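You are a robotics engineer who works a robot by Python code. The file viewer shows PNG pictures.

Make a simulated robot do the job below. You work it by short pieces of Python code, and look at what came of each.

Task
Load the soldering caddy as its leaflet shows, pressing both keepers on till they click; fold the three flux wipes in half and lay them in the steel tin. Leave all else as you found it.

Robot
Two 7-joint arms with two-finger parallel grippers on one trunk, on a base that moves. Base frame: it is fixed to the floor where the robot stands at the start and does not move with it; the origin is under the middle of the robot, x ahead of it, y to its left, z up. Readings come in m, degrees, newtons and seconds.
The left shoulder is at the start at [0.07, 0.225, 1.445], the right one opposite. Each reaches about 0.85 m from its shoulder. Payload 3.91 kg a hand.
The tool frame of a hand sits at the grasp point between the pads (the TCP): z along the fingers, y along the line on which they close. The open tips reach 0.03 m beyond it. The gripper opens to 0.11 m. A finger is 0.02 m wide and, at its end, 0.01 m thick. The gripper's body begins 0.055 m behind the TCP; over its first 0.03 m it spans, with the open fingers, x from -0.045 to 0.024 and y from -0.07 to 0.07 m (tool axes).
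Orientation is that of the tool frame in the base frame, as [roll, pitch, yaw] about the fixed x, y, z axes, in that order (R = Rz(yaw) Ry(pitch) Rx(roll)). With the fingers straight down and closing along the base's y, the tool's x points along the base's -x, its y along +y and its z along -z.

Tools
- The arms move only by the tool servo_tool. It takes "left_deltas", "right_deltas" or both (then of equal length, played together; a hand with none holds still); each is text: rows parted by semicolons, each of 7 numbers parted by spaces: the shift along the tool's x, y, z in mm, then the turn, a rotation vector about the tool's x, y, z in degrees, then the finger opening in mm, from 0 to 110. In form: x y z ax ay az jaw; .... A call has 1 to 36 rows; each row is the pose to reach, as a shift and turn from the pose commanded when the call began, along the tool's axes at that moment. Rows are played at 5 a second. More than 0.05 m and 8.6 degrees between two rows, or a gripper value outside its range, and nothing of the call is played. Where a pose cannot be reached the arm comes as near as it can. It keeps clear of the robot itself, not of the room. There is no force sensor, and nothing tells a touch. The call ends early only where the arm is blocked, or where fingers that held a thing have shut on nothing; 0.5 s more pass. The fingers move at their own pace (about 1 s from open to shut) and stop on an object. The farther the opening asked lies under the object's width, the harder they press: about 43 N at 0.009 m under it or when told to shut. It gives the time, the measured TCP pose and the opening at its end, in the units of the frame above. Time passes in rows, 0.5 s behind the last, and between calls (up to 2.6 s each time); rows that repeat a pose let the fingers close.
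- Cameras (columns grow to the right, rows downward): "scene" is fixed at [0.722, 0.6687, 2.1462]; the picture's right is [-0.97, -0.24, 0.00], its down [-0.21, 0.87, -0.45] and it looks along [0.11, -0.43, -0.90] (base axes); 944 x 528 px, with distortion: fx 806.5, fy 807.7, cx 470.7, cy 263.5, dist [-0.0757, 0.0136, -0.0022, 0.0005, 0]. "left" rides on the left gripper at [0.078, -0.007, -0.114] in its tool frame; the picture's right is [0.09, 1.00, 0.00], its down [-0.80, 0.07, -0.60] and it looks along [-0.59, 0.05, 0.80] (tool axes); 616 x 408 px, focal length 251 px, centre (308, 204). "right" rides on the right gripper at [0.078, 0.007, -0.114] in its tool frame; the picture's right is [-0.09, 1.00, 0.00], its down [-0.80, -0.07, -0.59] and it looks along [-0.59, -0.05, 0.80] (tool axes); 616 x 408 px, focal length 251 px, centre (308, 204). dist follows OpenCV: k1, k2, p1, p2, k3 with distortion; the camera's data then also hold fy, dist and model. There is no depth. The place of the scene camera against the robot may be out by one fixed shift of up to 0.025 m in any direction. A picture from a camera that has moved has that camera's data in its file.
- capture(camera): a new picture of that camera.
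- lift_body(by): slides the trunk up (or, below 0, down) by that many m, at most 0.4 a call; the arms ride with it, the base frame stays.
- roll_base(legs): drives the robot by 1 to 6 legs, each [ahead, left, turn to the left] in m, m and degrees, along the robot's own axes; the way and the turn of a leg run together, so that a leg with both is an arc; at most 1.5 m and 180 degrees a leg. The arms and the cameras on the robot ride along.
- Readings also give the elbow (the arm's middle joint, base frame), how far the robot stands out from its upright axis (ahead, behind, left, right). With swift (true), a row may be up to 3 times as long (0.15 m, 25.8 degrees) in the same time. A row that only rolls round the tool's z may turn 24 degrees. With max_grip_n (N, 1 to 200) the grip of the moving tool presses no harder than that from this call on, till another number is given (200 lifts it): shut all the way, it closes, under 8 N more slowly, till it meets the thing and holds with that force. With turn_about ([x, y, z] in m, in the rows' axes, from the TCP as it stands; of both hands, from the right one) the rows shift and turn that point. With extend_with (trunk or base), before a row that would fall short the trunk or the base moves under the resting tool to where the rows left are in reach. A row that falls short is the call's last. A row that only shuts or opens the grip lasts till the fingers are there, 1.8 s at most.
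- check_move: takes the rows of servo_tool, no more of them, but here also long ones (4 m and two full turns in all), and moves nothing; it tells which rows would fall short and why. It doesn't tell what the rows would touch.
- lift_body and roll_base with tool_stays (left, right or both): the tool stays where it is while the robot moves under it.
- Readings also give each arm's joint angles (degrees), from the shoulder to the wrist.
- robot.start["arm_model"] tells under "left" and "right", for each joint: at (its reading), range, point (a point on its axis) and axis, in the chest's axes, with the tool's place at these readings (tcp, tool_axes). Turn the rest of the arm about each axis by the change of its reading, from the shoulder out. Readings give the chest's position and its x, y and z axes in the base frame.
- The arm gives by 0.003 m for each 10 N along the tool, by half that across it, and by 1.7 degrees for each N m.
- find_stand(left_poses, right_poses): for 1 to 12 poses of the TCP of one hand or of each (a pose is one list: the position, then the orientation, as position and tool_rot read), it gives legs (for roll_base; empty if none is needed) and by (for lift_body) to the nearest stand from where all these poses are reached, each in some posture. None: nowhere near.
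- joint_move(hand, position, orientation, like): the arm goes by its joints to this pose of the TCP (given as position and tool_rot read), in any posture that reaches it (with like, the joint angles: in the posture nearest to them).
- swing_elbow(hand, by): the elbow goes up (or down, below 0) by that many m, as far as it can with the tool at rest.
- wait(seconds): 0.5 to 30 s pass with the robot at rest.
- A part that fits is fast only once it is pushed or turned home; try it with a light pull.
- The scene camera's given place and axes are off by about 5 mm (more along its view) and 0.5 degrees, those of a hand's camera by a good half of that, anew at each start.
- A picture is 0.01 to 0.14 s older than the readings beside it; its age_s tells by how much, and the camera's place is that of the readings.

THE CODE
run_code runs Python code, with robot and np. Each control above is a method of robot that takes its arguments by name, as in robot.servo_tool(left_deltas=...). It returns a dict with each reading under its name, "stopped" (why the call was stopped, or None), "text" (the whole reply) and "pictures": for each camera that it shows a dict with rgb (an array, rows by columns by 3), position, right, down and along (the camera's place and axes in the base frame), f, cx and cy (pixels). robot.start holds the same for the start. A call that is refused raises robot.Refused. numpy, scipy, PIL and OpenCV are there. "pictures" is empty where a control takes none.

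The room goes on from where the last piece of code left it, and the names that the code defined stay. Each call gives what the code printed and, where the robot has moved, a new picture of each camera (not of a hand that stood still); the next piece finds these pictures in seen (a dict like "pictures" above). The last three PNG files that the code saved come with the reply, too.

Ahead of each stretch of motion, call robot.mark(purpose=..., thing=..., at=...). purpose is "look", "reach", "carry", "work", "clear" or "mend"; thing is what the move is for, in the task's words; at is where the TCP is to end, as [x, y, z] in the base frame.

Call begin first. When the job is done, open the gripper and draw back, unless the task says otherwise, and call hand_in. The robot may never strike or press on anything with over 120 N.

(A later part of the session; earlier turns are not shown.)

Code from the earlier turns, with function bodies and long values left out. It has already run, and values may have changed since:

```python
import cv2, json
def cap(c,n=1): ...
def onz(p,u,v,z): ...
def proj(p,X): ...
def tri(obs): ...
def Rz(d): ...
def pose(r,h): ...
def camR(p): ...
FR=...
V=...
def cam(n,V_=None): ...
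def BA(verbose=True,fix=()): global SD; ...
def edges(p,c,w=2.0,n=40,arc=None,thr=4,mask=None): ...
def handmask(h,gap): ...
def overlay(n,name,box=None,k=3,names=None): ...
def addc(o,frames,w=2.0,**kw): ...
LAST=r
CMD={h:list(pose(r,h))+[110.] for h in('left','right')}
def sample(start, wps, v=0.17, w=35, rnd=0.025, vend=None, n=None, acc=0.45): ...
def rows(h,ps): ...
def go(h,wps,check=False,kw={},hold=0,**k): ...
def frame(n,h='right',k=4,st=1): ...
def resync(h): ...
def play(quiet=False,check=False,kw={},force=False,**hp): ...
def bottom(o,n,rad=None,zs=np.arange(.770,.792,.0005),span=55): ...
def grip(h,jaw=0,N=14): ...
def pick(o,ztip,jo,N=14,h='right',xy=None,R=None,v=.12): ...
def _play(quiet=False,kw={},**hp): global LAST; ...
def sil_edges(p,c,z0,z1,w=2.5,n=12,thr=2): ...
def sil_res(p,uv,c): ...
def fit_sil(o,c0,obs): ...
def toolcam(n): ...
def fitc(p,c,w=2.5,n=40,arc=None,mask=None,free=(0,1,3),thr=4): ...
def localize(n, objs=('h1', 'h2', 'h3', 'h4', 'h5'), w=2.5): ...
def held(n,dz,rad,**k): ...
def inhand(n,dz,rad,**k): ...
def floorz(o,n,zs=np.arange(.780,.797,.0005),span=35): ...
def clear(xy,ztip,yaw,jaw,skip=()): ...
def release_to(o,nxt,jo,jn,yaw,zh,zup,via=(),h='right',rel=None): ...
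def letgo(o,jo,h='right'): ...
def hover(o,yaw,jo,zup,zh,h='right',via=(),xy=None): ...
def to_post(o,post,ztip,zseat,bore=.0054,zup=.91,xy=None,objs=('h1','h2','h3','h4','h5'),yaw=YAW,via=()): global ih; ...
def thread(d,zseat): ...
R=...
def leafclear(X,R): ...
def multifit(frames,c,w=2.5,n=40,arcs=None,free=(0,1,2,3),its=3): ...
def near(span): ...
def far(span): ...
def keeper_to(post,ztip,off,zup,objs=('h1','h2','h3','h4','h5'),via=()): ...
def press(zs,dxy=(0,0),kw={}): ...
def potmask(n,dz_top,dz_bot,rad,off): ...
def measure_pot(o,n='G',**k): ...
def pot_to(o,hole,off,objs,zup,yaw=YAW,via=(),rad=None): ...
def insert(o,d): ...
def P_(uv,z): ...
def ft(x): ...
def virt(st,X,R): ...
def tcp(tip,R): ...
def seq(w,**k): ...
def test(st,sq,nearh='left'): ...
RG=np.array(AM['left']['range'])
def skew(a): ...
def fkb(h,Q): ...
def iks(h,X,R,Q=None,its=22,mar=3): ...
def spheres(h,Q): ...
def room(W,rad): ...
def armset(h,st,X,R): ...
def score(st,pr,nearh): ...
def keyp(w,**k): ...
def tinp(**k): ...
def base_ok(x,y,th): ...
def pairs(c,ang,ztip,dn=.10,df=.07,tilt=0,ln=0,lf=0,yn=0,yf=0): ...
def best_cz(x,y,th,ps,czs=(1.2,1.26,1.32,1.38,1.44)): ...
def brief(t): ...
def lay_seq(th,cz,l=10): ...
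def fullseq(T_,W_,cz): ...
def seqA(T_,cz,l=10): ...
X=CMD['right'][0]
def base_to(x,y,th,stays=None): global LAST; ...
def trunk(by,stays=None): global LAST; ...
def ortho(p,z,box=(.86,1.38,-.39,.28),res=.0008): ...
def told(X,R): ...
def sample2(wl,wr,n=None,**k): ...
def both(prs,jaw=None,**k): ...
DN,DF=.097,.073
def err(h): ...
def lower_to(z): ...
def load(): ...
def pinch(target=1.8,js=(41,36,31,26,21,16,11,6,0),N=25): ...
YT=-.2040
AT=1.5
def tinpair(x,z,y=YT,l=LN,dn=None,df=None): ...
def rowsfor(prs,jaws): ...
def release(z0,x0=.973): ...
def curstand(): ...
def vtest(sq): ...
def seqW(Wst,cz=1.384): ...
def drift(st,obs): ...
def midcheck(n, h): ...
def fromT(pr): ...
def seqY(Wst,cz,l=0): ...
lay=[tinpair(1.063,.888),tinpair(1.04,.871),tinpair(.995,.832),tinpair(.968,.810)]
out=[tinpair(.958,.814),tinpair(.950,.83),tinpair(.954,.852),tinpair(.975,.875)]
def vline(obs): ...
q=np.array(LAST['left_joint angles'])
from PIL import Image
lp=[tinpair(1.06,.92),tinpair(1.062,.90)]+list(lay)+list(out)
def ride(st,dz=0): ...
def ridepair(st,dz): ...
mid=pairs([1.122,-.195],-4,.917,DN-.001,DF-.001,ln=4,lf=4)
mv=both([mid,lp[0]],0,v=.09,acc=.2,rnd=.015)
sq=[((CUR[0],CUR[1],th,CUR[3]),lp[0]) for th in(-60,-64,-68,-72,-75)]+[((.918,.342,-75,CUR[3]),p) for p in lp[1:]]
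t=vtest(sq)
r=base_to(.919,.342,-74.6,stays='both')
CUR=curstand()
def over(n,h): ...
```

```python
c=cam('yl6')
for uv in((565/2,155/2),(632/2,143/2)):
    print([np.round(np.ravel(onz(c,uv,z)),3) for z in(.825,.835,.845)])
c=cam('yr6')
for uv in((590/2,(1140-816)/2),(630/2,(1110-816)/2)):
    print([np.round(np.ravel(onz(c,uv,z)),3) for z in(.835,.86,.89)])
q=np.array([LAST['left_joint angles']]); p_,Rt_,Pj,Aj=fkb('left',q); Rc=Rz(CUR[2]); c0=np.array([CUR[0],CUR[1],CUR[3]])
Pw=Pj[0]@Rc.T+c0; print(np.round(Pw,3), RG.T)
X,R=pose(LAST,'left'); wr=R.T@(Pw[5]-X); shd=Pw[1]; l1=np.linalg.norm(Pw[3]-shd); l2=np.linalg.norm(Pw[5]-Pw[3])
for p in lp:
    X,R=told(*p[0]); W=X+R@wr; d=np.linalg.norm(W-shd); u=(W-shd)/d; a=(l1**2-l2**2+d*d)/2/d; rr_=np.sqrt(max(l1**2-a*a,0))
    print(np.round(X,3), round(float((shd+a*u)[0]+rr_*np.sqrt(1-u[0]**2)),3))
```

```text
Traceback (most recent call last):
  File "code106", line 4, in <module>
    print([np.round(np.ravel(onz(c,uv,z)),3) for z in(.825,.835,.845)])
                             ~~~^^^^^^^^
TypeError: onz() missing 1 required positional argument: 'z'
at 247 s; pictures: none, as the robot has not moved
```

```python
c=cam('yl6')
for uv in((565/2,155/2),(632/2,143/2)):
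    print([np.round(np.ravel(onz(c,*uv,z)),3) for z in(.825,.835,.845)])
c=cam('yr6')
for uv in((590/2,(1140-816)/2),(630/2,(1110-816)/2)):
    print([np.round(np.ravel(onz(c,*uv,z)),3) for z in(.835,.86,.89)])
q=np.array([LAST['left_joint angles']]); p_,Rt_,Pj,Aj=fkb('left',q); Rc=Rz(CUR[2]); c0=np.array([CUR[0],CUR[1],CUR[3]])
Pw=Pj[0]@Rc.T+c0; print(np.round(Pw,3), RG.T)
X,R=pose(LAST,'left'); wr=R.T@(Pw[5]-X); shd=Pw[1]; l1=np.linalg.norm(Pw[3]-shd); l2=np.linalg.norm(Pw[5]-Pw[3])
for p in lp:
    X,R=told(*p[0]); W=X+R@wr; d=np.linalg.norm(W-shd); u=(W-shd)/d; a=(l1**2-l2**2+d*d)/2/d; rr_=np.sqrt(max(l1**2-a*a,0))
    print(np.round(X,3), round(float((shd+a*u)[0]+rr_*np.sqrt(1-u[0]**2)),3))
```

```text
[array([ 1.032, -0.089,  0.825]), array([ 1.033, -0.085,  0.835]), array([ 1.034, -0.082,  0.845])]
[array([ 1.06 , -0.081,  0.825]), array([ 1.059, -0.078,  0.835]), array([ 1.059, -0.075,  0.845])]
[array([ 1.055, -0.326,  0.835]), array([ 1.057, -0.308,  0.86 ]), array([ 1.06 , -0.286,  0.89 ])]
[array([ 1.076, -0.31 ,  0.835]), array([ 1.076, -0.294,  0.86 ]), array([ 1.075, -0.274,  0.89 ])]
[[ 1.087  0.318  1.406]
 [ 1.154  0.336  1.406]
 [ 1.199  0.262  1.383]
 [ 1.288  0.081  1.322]
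 [ 1.077 -0.078  1.213]
 [ 1.061 -0.07   1.14 ]
 [ 1.061 -0.08   1.086]] [[ -66.  -23. -147.    2.  -84. -115. -172.]
 [ 170.  147.  147.  144.   84.  115.  172.]]
[ 1.058 -0.103  0.95 ] 1.297
[ 1.06  -0.103  0.93 ] 1.292
[ 1.061 -0.103  0.918] 1.287
[ 1.038 -0.103  0.901] 1.264
[ 0.993 -0.103  0.862] 1.21
[ 0.966 -0.103  0.84 ] 1.171
[ 0.956 -0.103  0.844] 1.164
[ 0.948 -0.104  0.86 ] 1.168
[ 0.952 -0.104  0.882] 1.186
[ 0.973 -0.103  0.905] 1.216
at 247 s; pictures: none, as the robot has not moved
```

```python
ks=list(FR.keys()); print(ks[-24:])
for k_ in ks[-24:]:
    print(k_,FR[k_]['cam'],FR[k_].get('st'),np.round(FR[k_]['tool'][0],3) if 'tool' in FR[k_] else None)
print([np.round(p[0][0],3) for p in lay])
sc=cap('scene',4)
Image.fromarray(np.clip(sc['rgb'],0,255).astype(np.uint8)[30:150,340:480]).resize((1120,960),Image.BICUBIC).save('/tmp/sc.png')
```

```text
['R27', 'L27', 'R28', 'L28', 'R29', 'L29', 'R30', 'L30', 'L31', 'R31', 'R32', 'L32', 'R33', 'L33', 'R34', 'L34', 'R35', 'L35', 'R36', 'L36', 'R37', 'L37', 'yl6', 'yr6']
R27 right 2 [ 0.976 -0.271  0.82 ]
L27 left 2 [ 0.972 -0.102  0.821]
R28 right 2 [ 0.982 -0.27   0.894]
L28 left 2 [ 0.977 -0.102  0.894]
R29 right 3 [ 1.246 -0.182  0.894]
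L29 left 3 [ 1.171 -0.032  0.894]
R30 right 3 [1.234 0.02  0.829]
L30 left 3 [1.247 0.189 0.83 ]
L31 left 3 [1.203 0.12  0.947]
R31 right 3 [ 1.248 -0.041  0.946]
R32 right 4 [ 1.035 -0.145  0.946]
L32 left 4 [1.064 0.02  0.946]
R33 right 4 [ 1.063 -0.27   0.922]
L33 left 4 [ 1.057 -0.103  0.922]
R34 right 4 [ 0.967 -0.272  0.83 ]
L34 left 4 [ 0.961 -0.104  0.83 ]
R35 right 4 [ 0.978 -0.27   0.898]
L35 left 4 [ 0.973 -0.103  0.898]
R36 right 5 [ 1.28  -0.202  0.851]
L36 left 5 [ 1.211 -0.05   0.85 ]
R37 right 5 [ 1.223 -0.26   0.826]
L37 left 5 [ 1.237 -0.09   0.827]
yl6 left 6 [ 1.06  -0.102  0.95 ]
yr6 right 6 [ 1.066 -0.27   0.95 ]
[array([ 1.06 , -0.103,  0.918]), array([ 1.037, -0.103,  0.901]), array([ 0.992, -0.103,  0.862]), array([ 0.965, -0.103,  0.84 ])]
at 247 s; pictures: sc.png
```

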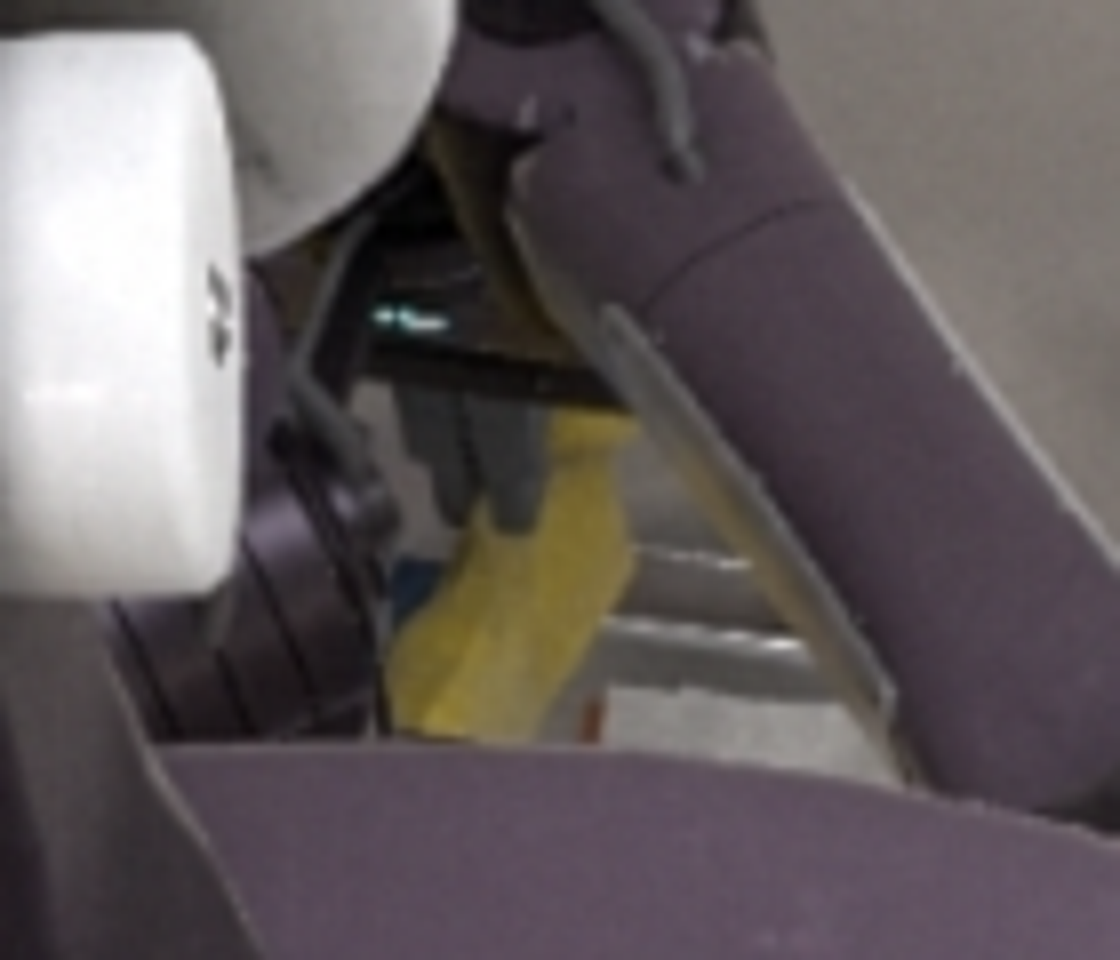

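```python
def u8(a): return np.clip(a,0,255).astype(np.uint8)
def cr(n,b=(150,0,430,260),s=2): return cv2.resize(u8(FR[n]['p']['rgb'])[b[1]:b[3],b[0]:b[2]],None,fx=s,fy=s,interpolation=cv2.INTER_CUBIC)
Image.fromarray(np.vstack([np.hstack([cr(n) for n in('L33','L34','yl6')]),np.hstack([cr(n) for n in('R33','R34','yr6')])])).save('/tmp/cmp.png')
```

```text
at 247 s; pictures: cmp.png
```

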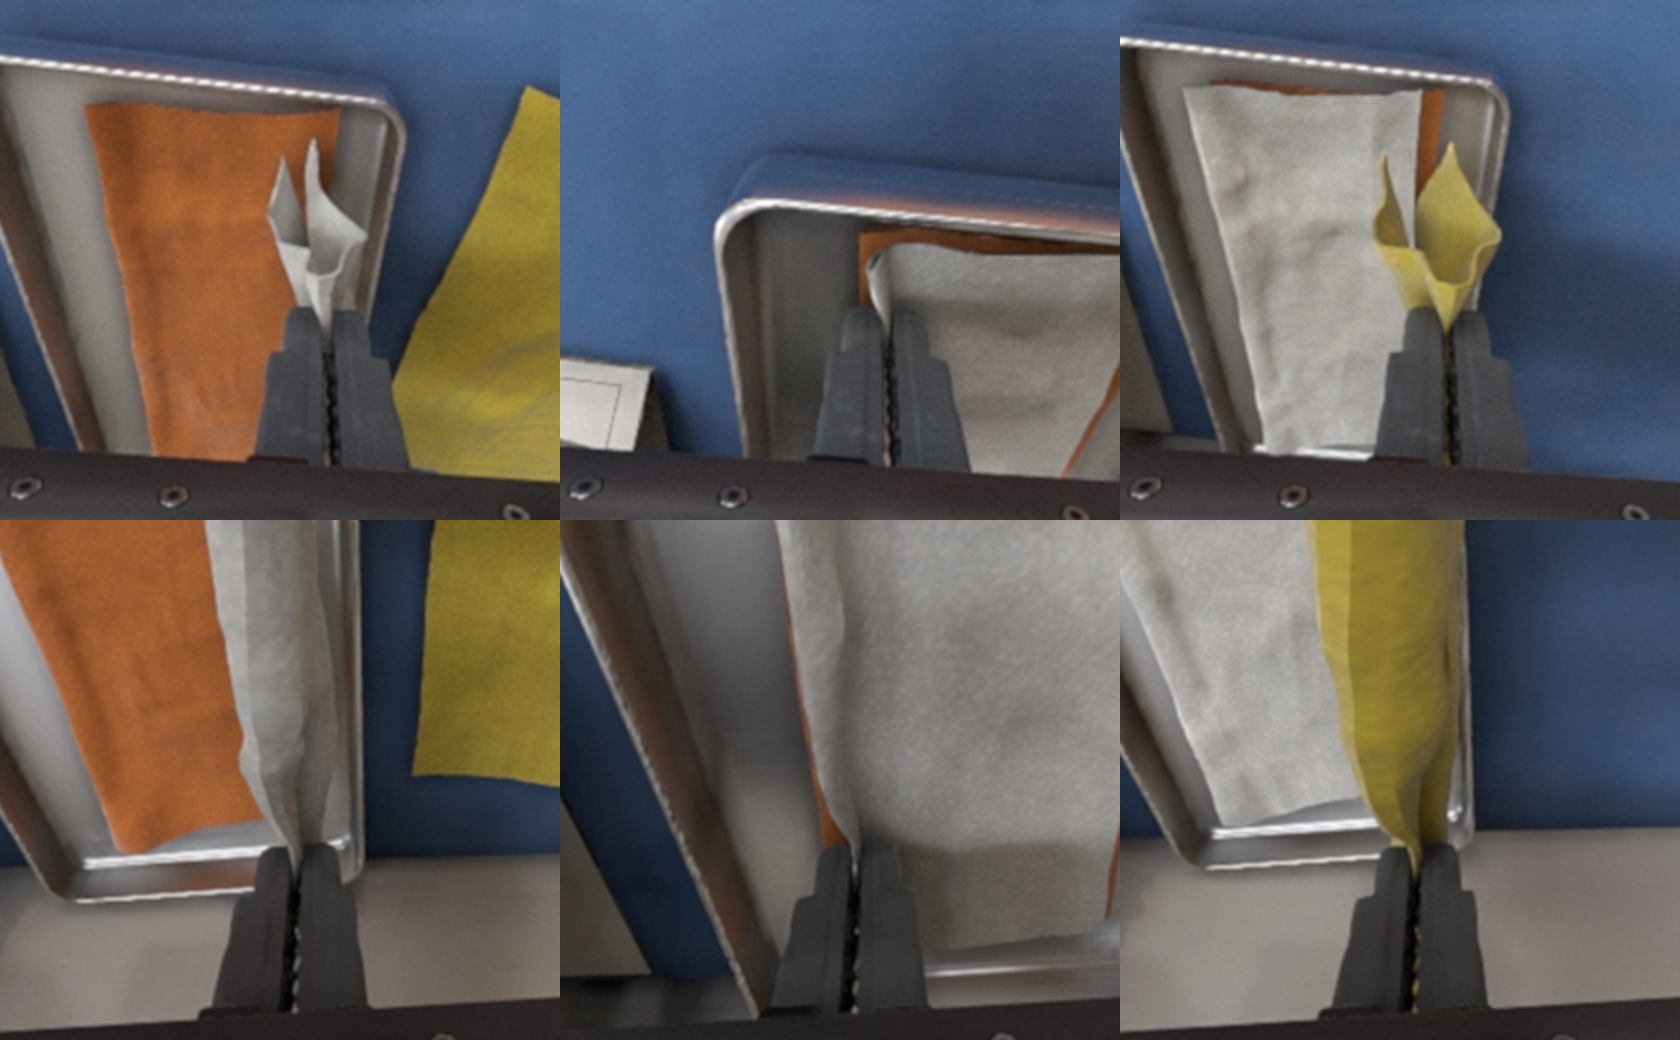

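```python
allp=[tinpair(1.064,.892)]+list(lay)[1:]+list(out)
t=play(check=True,**rowsfor(allp,[0]*len(allp))); print(t); assert 'short' not in t
robot.mark(purpose='carry',thing='yellow flux wipe',at=[.968,-.187,.84])
r=play(**both([tinpair(1.064,.892)],0,v=.07,acc=.2,rnd=.01))
frame('yl7','left',st=6); frame('yr7','right',st=6)
Image.fromarray(np.vstack([np.hstack([cr(n) for n in('L33','yl7')]),np.hstack([cr(n) for n in('R33','yr7')])])).save('/tmp/cmp.png')
```

```text
every row is in reach
left 4 rows; at [ 1.0618 -0.1027  0.9215] err mm [-0.   0.3 -0.1] deg [ 0.  -0.1 -0.2] gap 0.0023 q [  72.   14. -108.   79.  -59.  -21.  139.] el [1.278, 0.086, 1.306] chest 1.4059
right 4 rows; at [ 1.0658 -0.271   0.9219] err mm [-1.2 -0.1  0.3] deg [-0.1 -0.  -0.2] gap 0.0023 q [ 45. -11. -26.  32. -14. -69.  53.] el [0.839, 0.026, 1.212] chest 1.4059
at 249 s; pictures: scene, right, left, cmp.png
```

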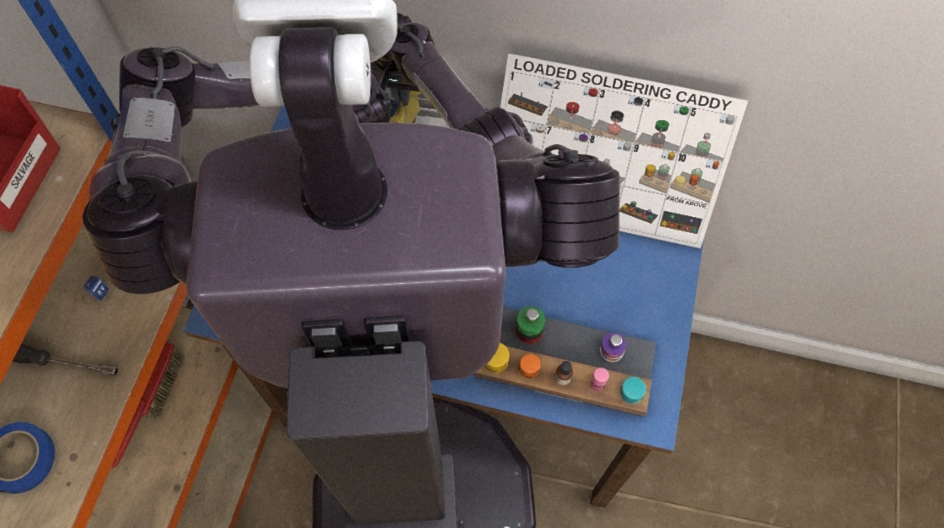

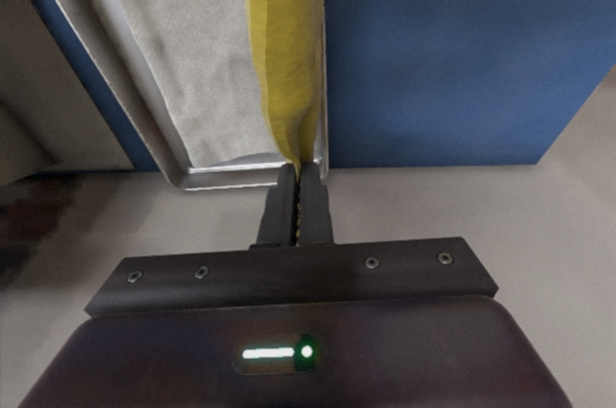

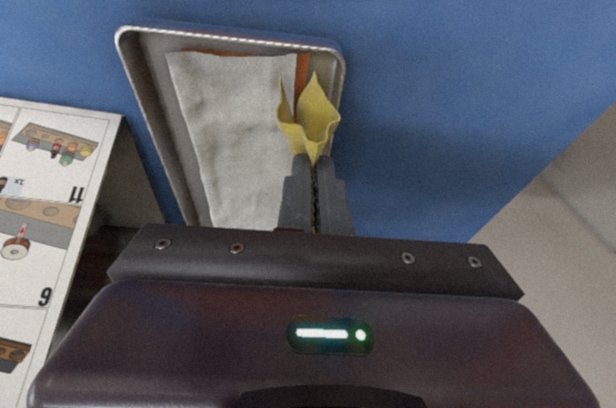

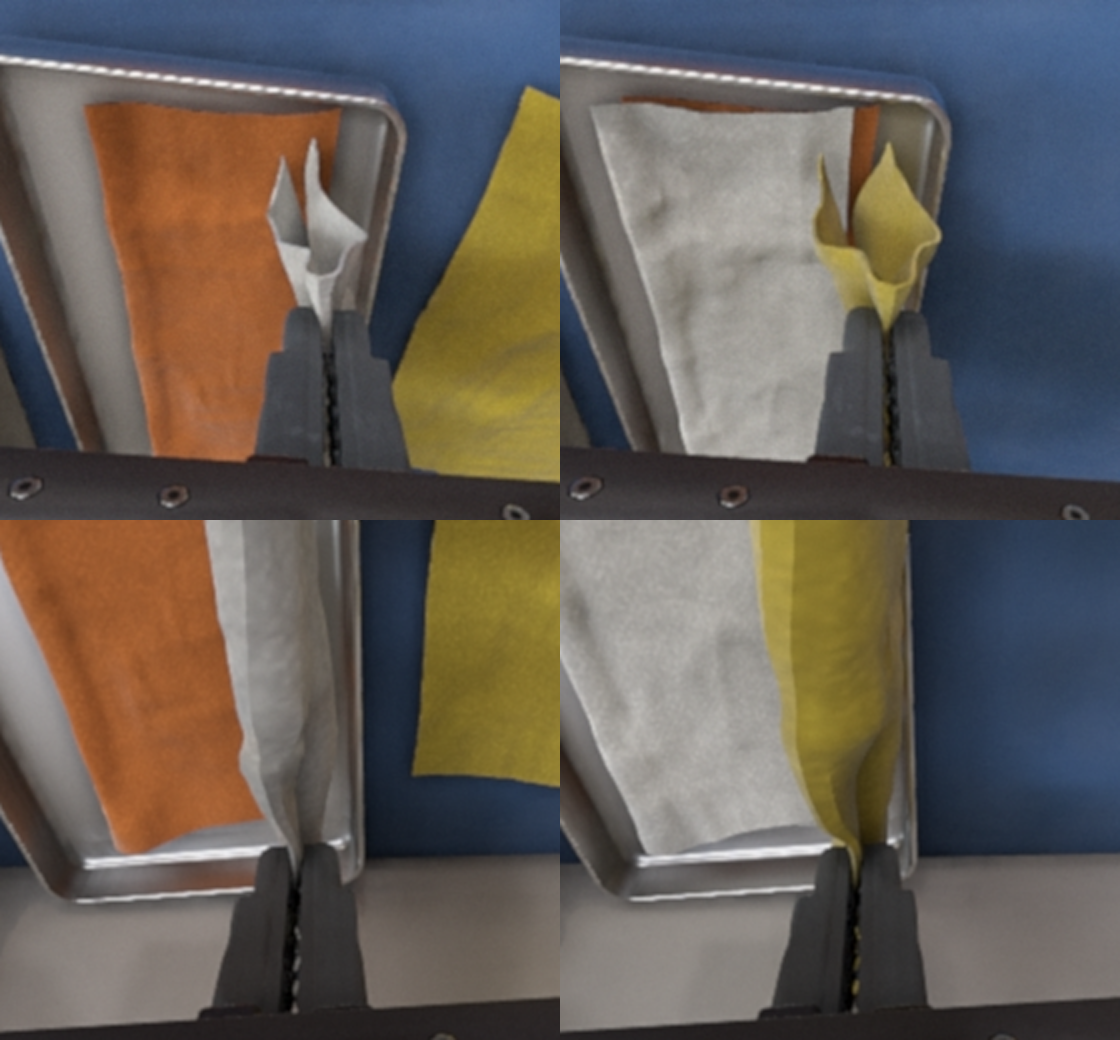

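```python
layY=[tinpair(1.057,.880),tinpair(1.032,.868),tinpair(.992,.834),tinpair(.964,.811)]
outY=[tinpair(.956,.815)]+list(out)[1:]
t=play(check=True,**rowsfor(layY+outY,[0]*8)); print(t); assert 'short' not in t
robot.mark(purpose='work',thing='yellow flux wipe',at=[.964,-.187,.841])
r=play(**both(layY,0,v=.06,acc=.15,rnd=.010))
frame('yl8','left',st=6); frame('yr8','right',st=6)
Image.fromarray(np.vstack([np.hstack([cr(n,(200,0,616,260)) for n in('L34','yl8')]),np.hstack([cr(n,(200,0,616,260)) for n in('R34','yr8')])])).save('/tmp/cmp.png')
```

```text
every row is in reach
left 13 rows; at [ 0.9604 -0.1034  0.8402] err mm [-1.4  0.1 -0.4] deg [ 0.  -0.2 -0.2] gap 0.0023 q [  60.   -8. -111.   52.  -52.  -21.  135.] el [1.163, 0.083, 1.251] chest 1.4054
right 13 rows; at [ 0.9647 -0.2715  0.8401] err mm [-2.3 -0.1 -0.5] deg [-0.1 -0.  -0.2] gap 0.0023 q [ 37.  -1. -24.  34. -16. -60.  49.] el [0.785, 0.037, 1.178] chest 1.4054
at 252 s; pictures: scene, right, left, cmp.png
```

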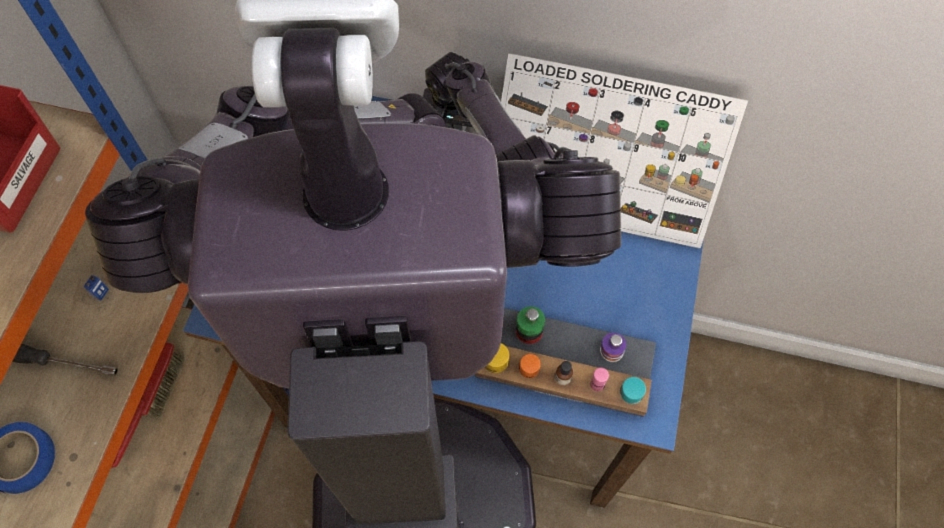

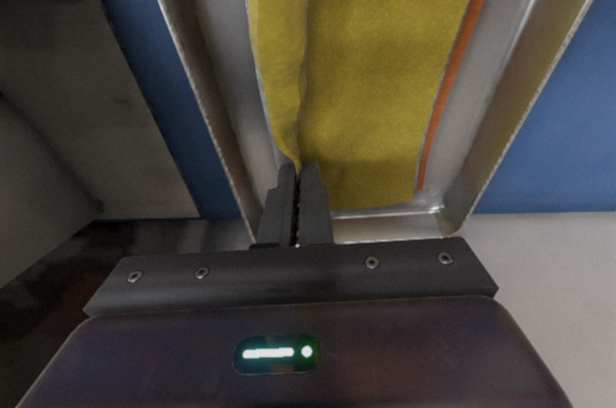

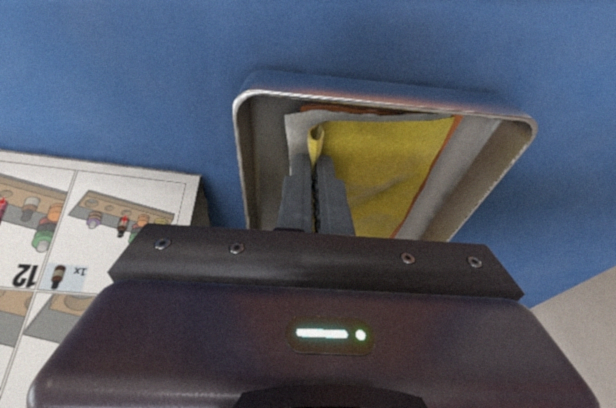

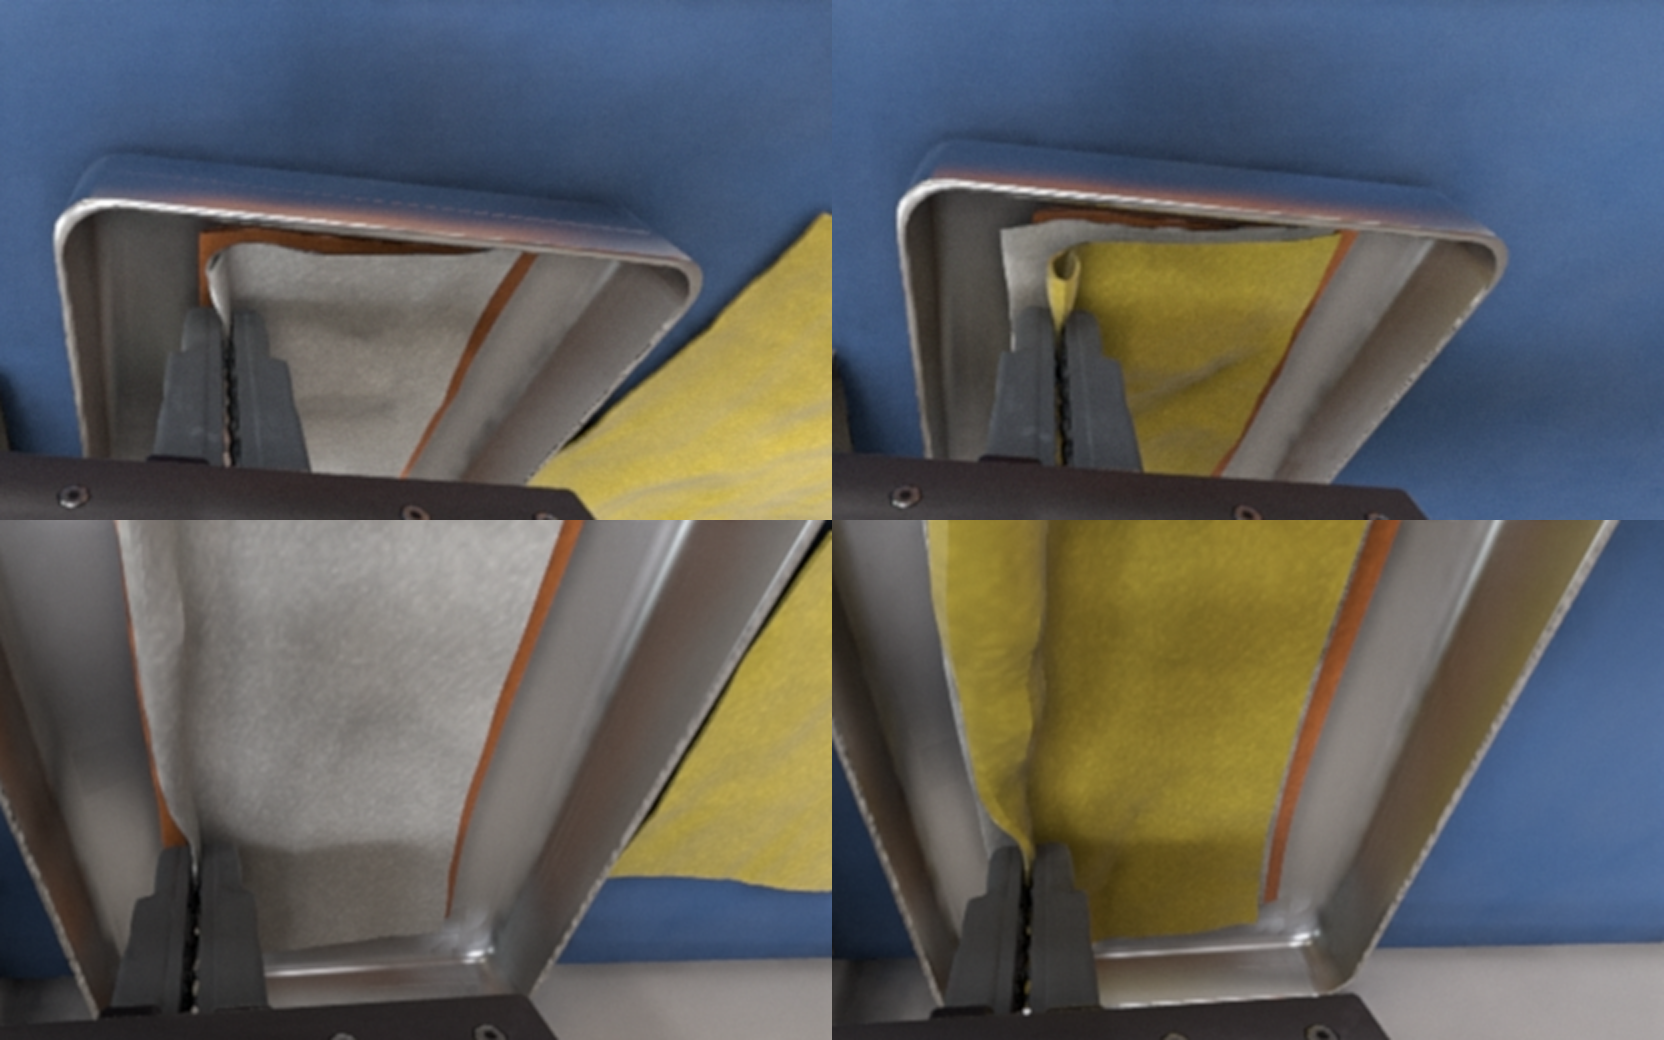

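```python
a=cr('yl8',(270,90,480,200),7); b=cr('L34',(270,90,480,200),7)
Image.fromarray(np.vstack([u8(255*(a/255.)**.8),b])).save('/tmp/cmp.png')
```

```text
at 252 s; pictures: cmp.png
```

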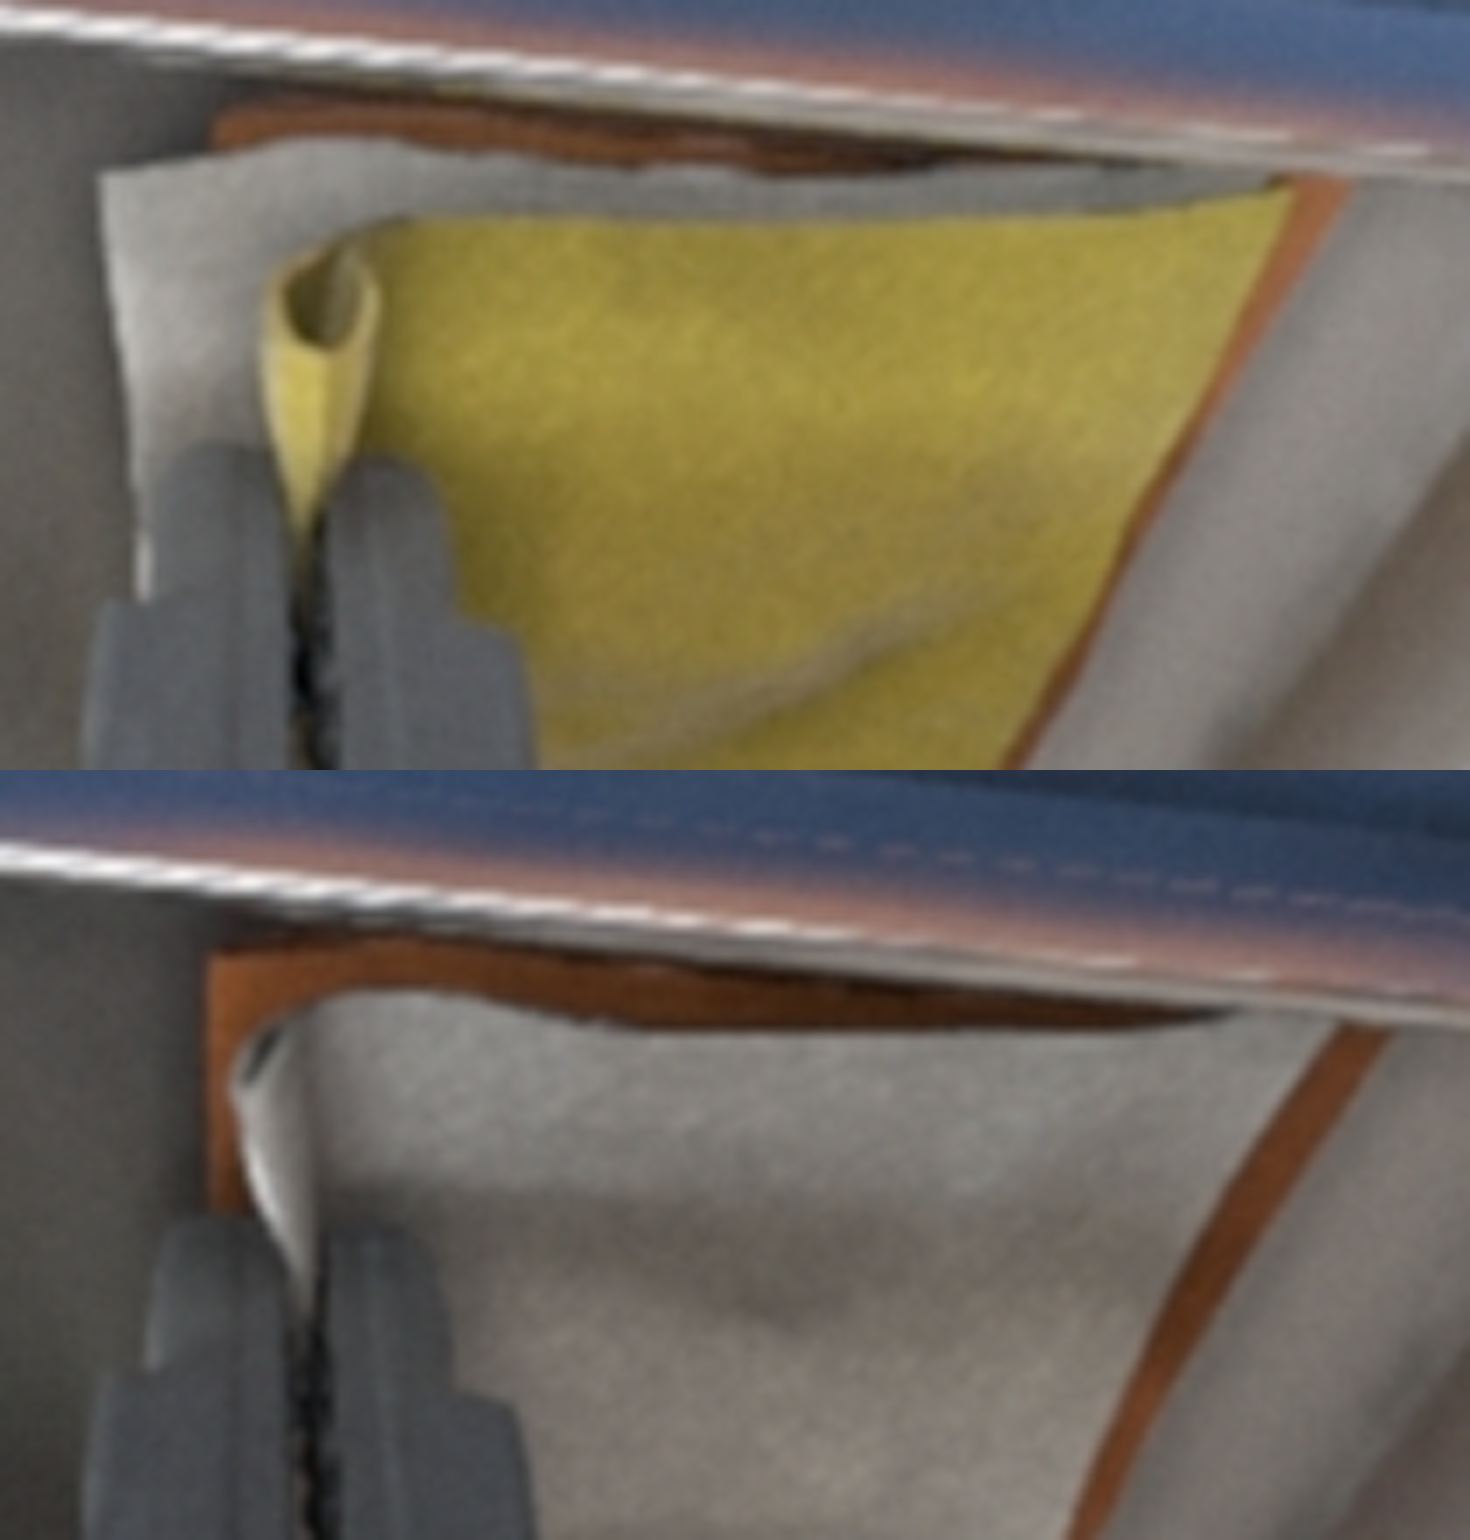

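```python
robot.mark(purpose='clear',thing='yellow flux wipe',at=[.975,-.187,.905])
play(quiet=True,**{h:[(CMD[h][0],CMD[h][1],14)] for h in('left','right')})
r=play(**both(outY,[14,14,14,30],v=.06,acc=.2,rnd=.006))
frame('yl9','left',st=6); frame('yr9','right',st=6)
o=[ortho(cam(n),.805,box=(.88,1.13,-.39,-.02),res=.0005)[0] for n in('yl9','yr9')]
Image.fromarray(u8(np.hstack(o))).save('/tmp/cmp.png')
```

```text
left 9 rows; at [ 0.9725 -0.1037  0.9048] err mm [-0.3 -0.3  0.2] deg [ 0.1 -0.1 -0.2] gap 0.0313 q [  67.   -1. -107.   67.  -60.  -22.  142.] el [1.201, 0.07, 1.284] chest 1.4052
right 9 rows; at [ 0.9767 -0.2712  0.9054] err mm [-1.3  0.1  0.8] deg [ 0.  -0.1 -0.1] gap 0.0284 q [ 33.  -0. -20.  51. -21. -74.  52.] el [0.775, 0.05, 1.165] chest 1.4052
at 257 s; pictures: scene, right, left, cmp.png
```

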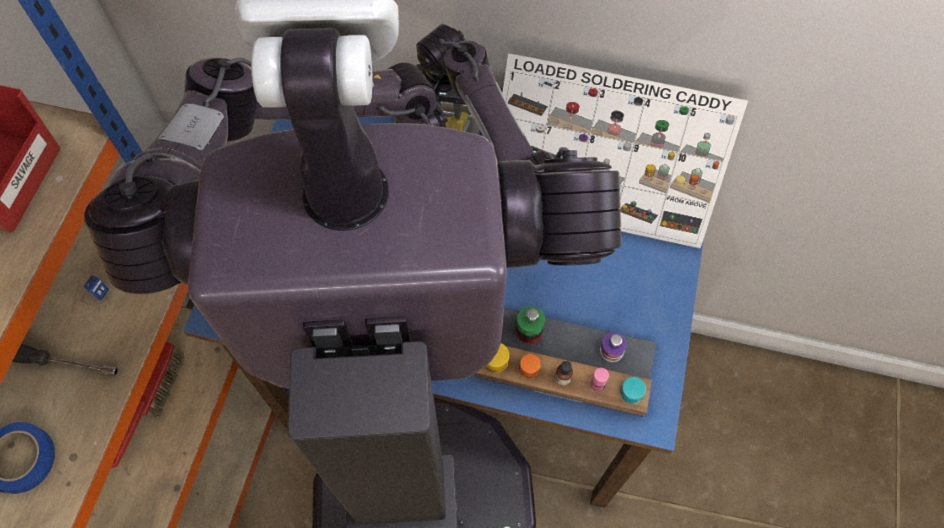

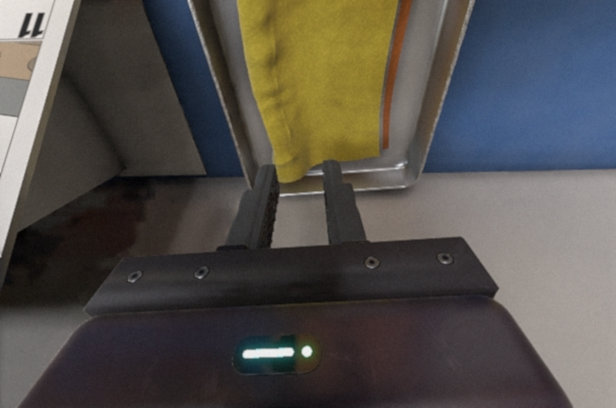

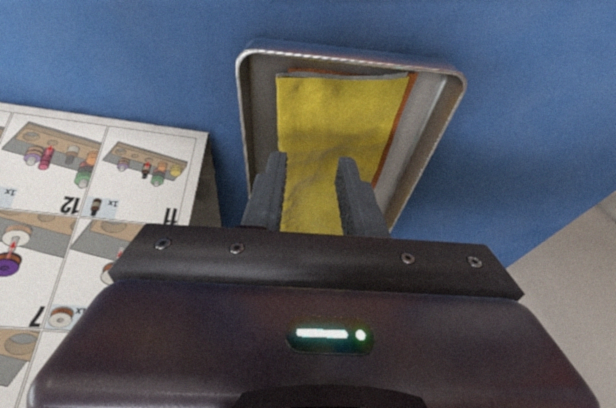

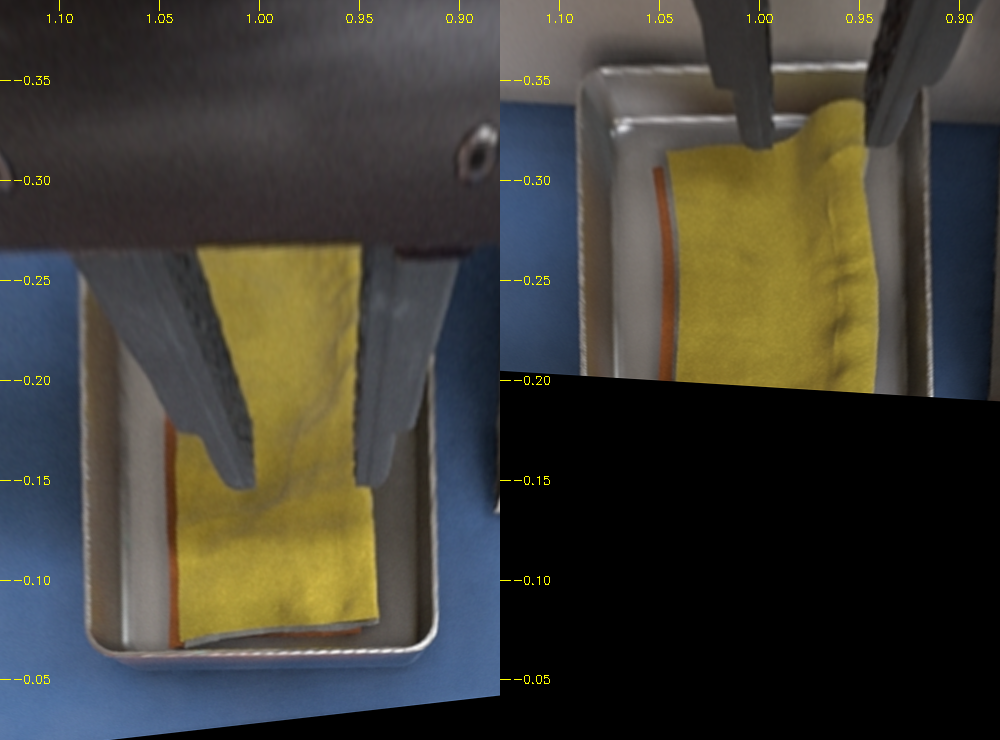

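```python
CUR=curstand()
def elmax(p):
    X,R=told(*p[0]); W=X+R@wr; d=np.linalg.norm(W-shd); u=(W-shd)/d; a=(l1**2-l2**2+d*d)/2/d; rr_=np.sqrt(max(l1**2-a*a,0))
    return round(float((shd+a*u)[0]+rr_*np.sqrt(1-u[0]**2)),3)
for x,y,z,l in((.98,-.16,.94,3),(.98,-.14,.94,0),(.98,-.16,.96,0),(.975,-.17,.95,0),(.98,-.12,.93,0)):
    p=tinpair(x,z,y=y,l=l); s_=score(CUR,p,'left')
    print((x,y,z,l),elmax(p),round(float(s_[0]),3),np.round(s_[2]) if s_[2] is not None else None,play(check=True,**both([p],60,v=.12,acc=.25))[:200])
```

```text
(0.98, -0.16, 0.94, 3) 1.255 0.011 [ 27.  -5. -11.  67. -27. -92.  52.] every row is in reach
(0.98, -0.14, 0.94, 0) 1.259 0.012 [ 34.  -6.  -4.  56. -71. -93.  91.] every row is in reach
(0.98, -0.16, 0.96, 0) 1.255 0.006 [ 38.  -7.  -1.  54. -69. -96.  87.] every row is in reach
(0.975, -0.17, 0.95, 0) 1.244 0.008 [ 40.  -4.  -5.  50. -67. -90.  87.] every row is in reach
(0.98, -0.12, 0.93, 0) 1.264 0.012 [ 21.  -7. -11.  73. -22. -96.  49.] every row is in reach
at 257 s; pictures: scene
```

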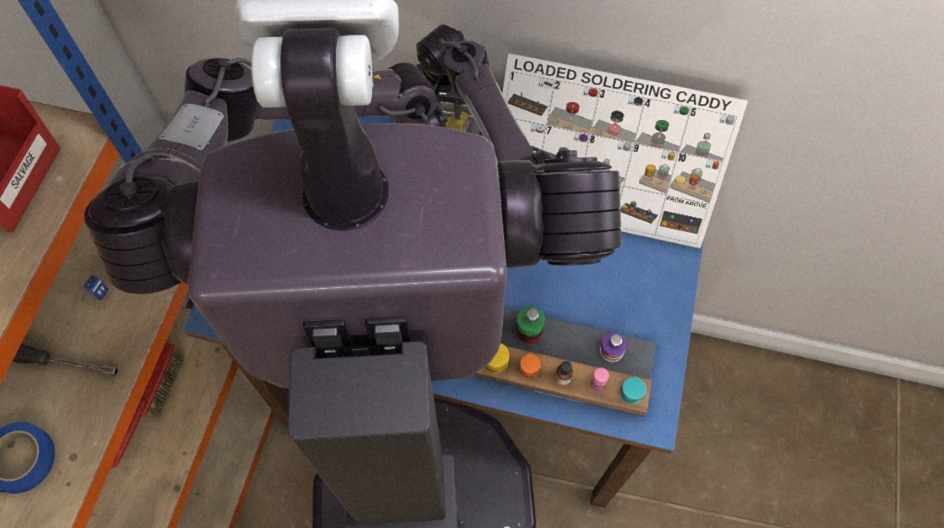

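```python
p=tinpair(.98,.945,y=-.145,l=0)
mv=both([p],80,v=.12,acc=.25)
robot.mark(purpose='clear',thing='flux wipes in the steel tin',at=[.98,-.133,.975])
r=play(**mv)
frame('yl10','left',st=6); frame('yr10','right',st=6)
o=[ortho(cam(n),.805,box=(.88,1.13,-.39,-.02),res=.0005)[0] for n in('yl10','yr10')]
Image.fromarray(u8(np.hstack(o))).save('/tmp/cmp.png')
Image.fromarray(np.hstack([cr('yr9',(220,60,440,210),4),cr('yr10',(220,60,440,210),4)])).save('/tmp/cmp2.png')
```

```text
left 7 rows; at [ 0.9774 -0.0495  0.9753] err mm [-0.3 -0.4  0.3] deg [ 0.2  0.2 -0.2] gap 0.0809 q [  72.    5. -100.   82.  -76.  -16.  153.] el [1.231, 0.067, 1.309] chest 1.4065
right 7 rows; at [ 0.9811 -0.2164  0.9744] err mm [-1.8  0.6 -0.6] deg [-0.2  0.1 -0.2] gap 0.0806 q [ 26.  -7.  -8.  70. -28. -96.  52.] el [0.796, 0.091, 1.147] chest 1.4065
at 260 s; pictures: scene, right, left, cmp.png, cmp2.png
```

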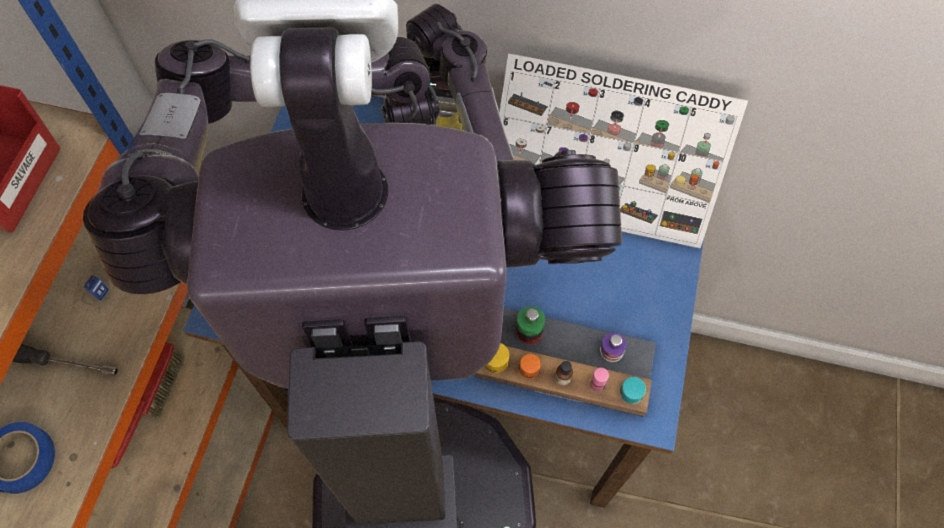

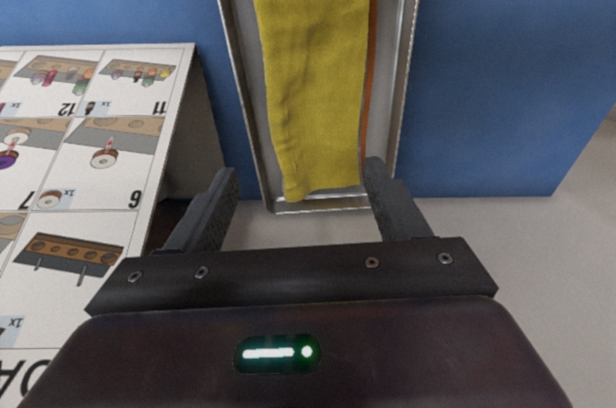

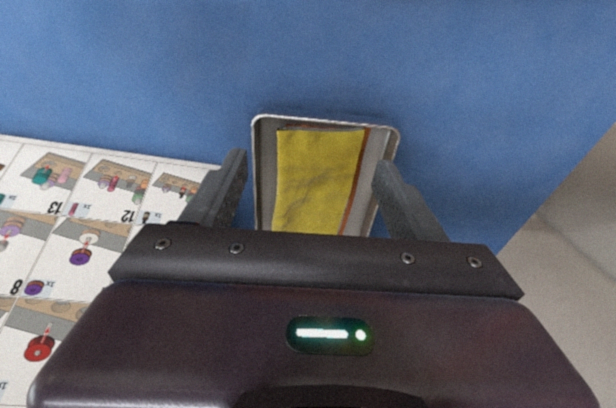

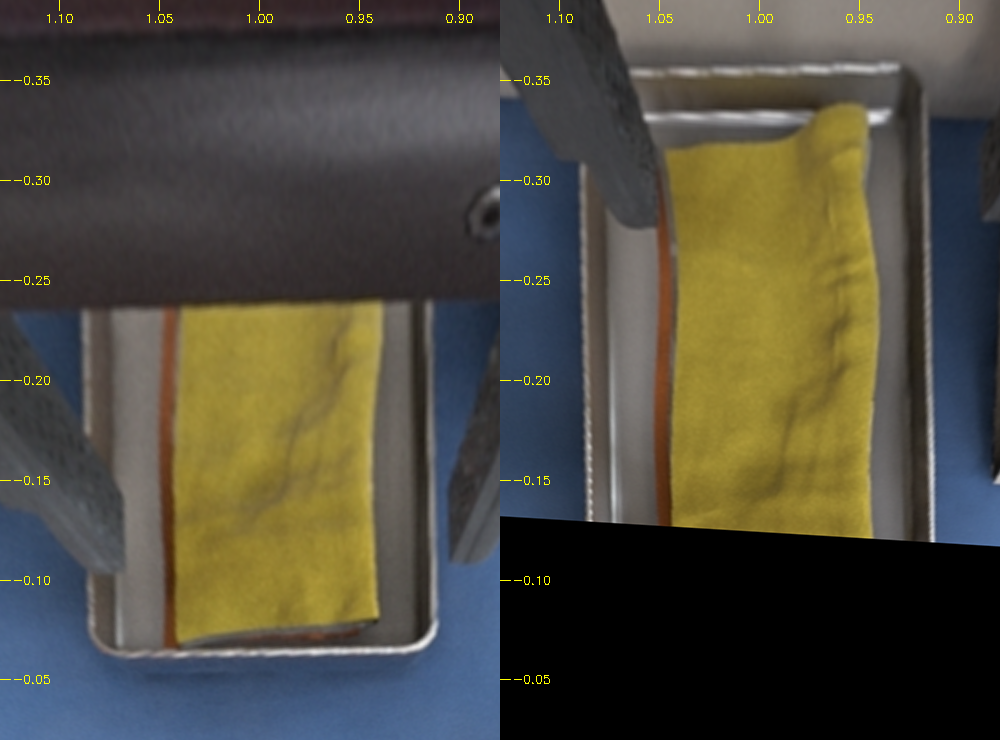

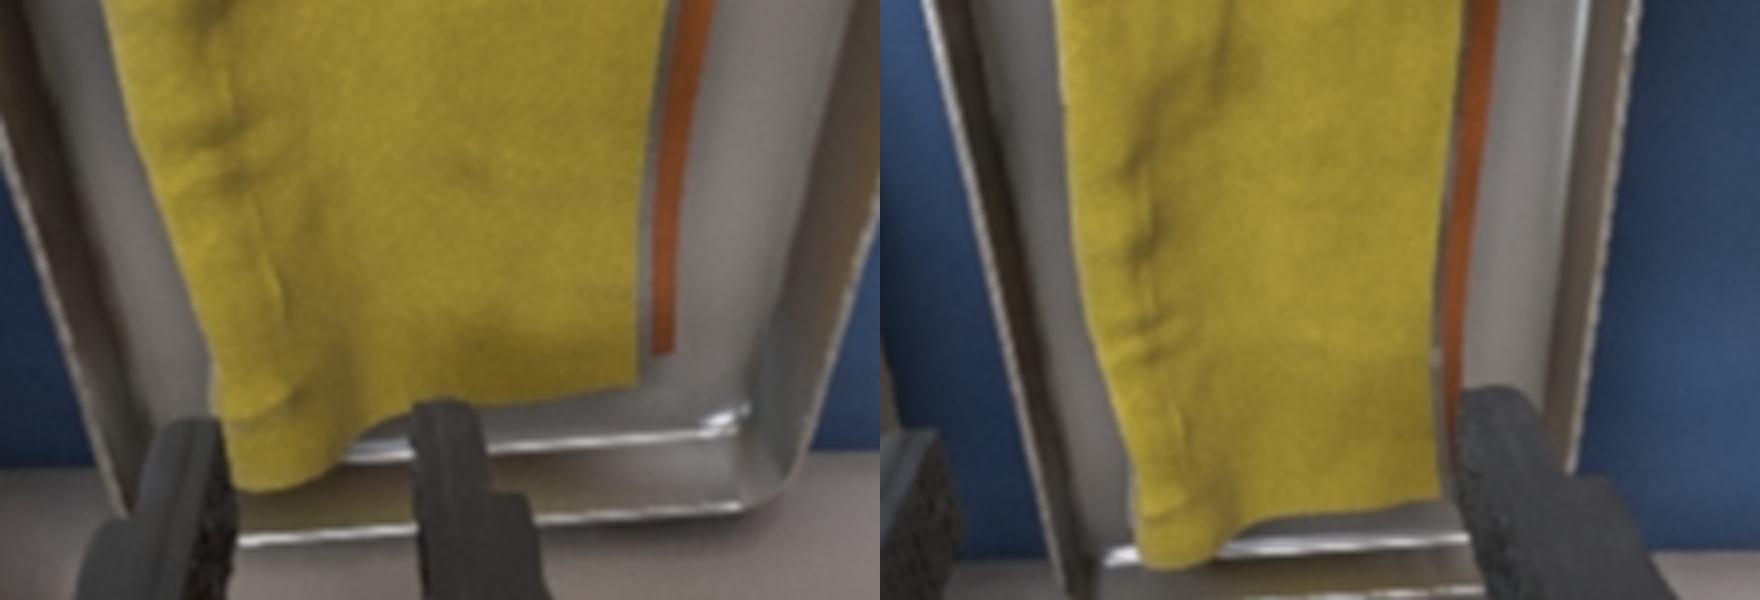

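```python
sc=cap('scene',6); A0=u8(robot.start['pictures']['scene']['rgb']); A1=u8(sc['rgb'])
Image.fromarray(np.vstack([A0,A1])).save('/tmp/cmp.png')
g0=cv2.cvtColor(A0,cv2.COLOR_RGB2GRAY).astype(np.float32); g1=cv2.cvtColor(A1,cv2.COLOR_RGB2GRAY).astype(np.float32)
for nm,(x0,y0,x1,y1) in dict(battery=(80,272,112,302),screwdriver=(15,342,122,380),tape=(8,420,58,495),bin=(8,95,58,220),brush=(125,350,180,440),leaflet=(630,90,745,240),upright=(30,10,105,110)).items():
    T_=g0[y0:y1,x0:x1]; W_=g1[y0-7:y1+7,x0-7:x1+7]; m_=cv2.matchTemplate(W_,T_,cv2.TM_CCOEFF_NORMED); j,i=np.unravel_index(m_.argmax(),m_.shape); print(nm,i-7,j-7,round(float(m_.max()),2))
z1=cv2.resize(A1[295:425,465:665],None,fx=5,fy=5,interpolation=cv2.INTER_CUBIC); z2=cv2.resize(A0[180:245,610:710],None,fx=10,fy=10,interpolation=cv2.INTER_CUBIC)
Image.fromarray(np.vstack([z1,z2])).save('/tmp/cmp2.png')
print(tri([cam('yr9'),cam('yr10')],[(220+262/4,60+490/4),(220+(1175-880)/4,60+568/4)]) if True else '')
```

```text
battery 0 0 0.86
screwdriver 0 0 0.94
tape 0 0 0.98
bin 0 0 0.98
brush 1 0 0.92
leaflet 0 0 0.98
upright 0 -1 0.99
Traceback (most recent call last):
  File "code116", line 9, in <module>
    print(tri([cam('yr9'),cam('yr10')],[(220+262/4,60+490/4),(220+(1175-880)/4,60+568/4)]) if True else '')
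          ~~~^^^^^^^^^^^^^^^^^^^^^^^^^^^^^^^^^^^^^^^^^^^^^^^^^^^^^^^^^^^^^^^^^^^^^^^^^^^^^
TypeError: tri() takes 1 positional argument but 2 were given
at 260 s; pictures: cmp.png, cmp2.png
```

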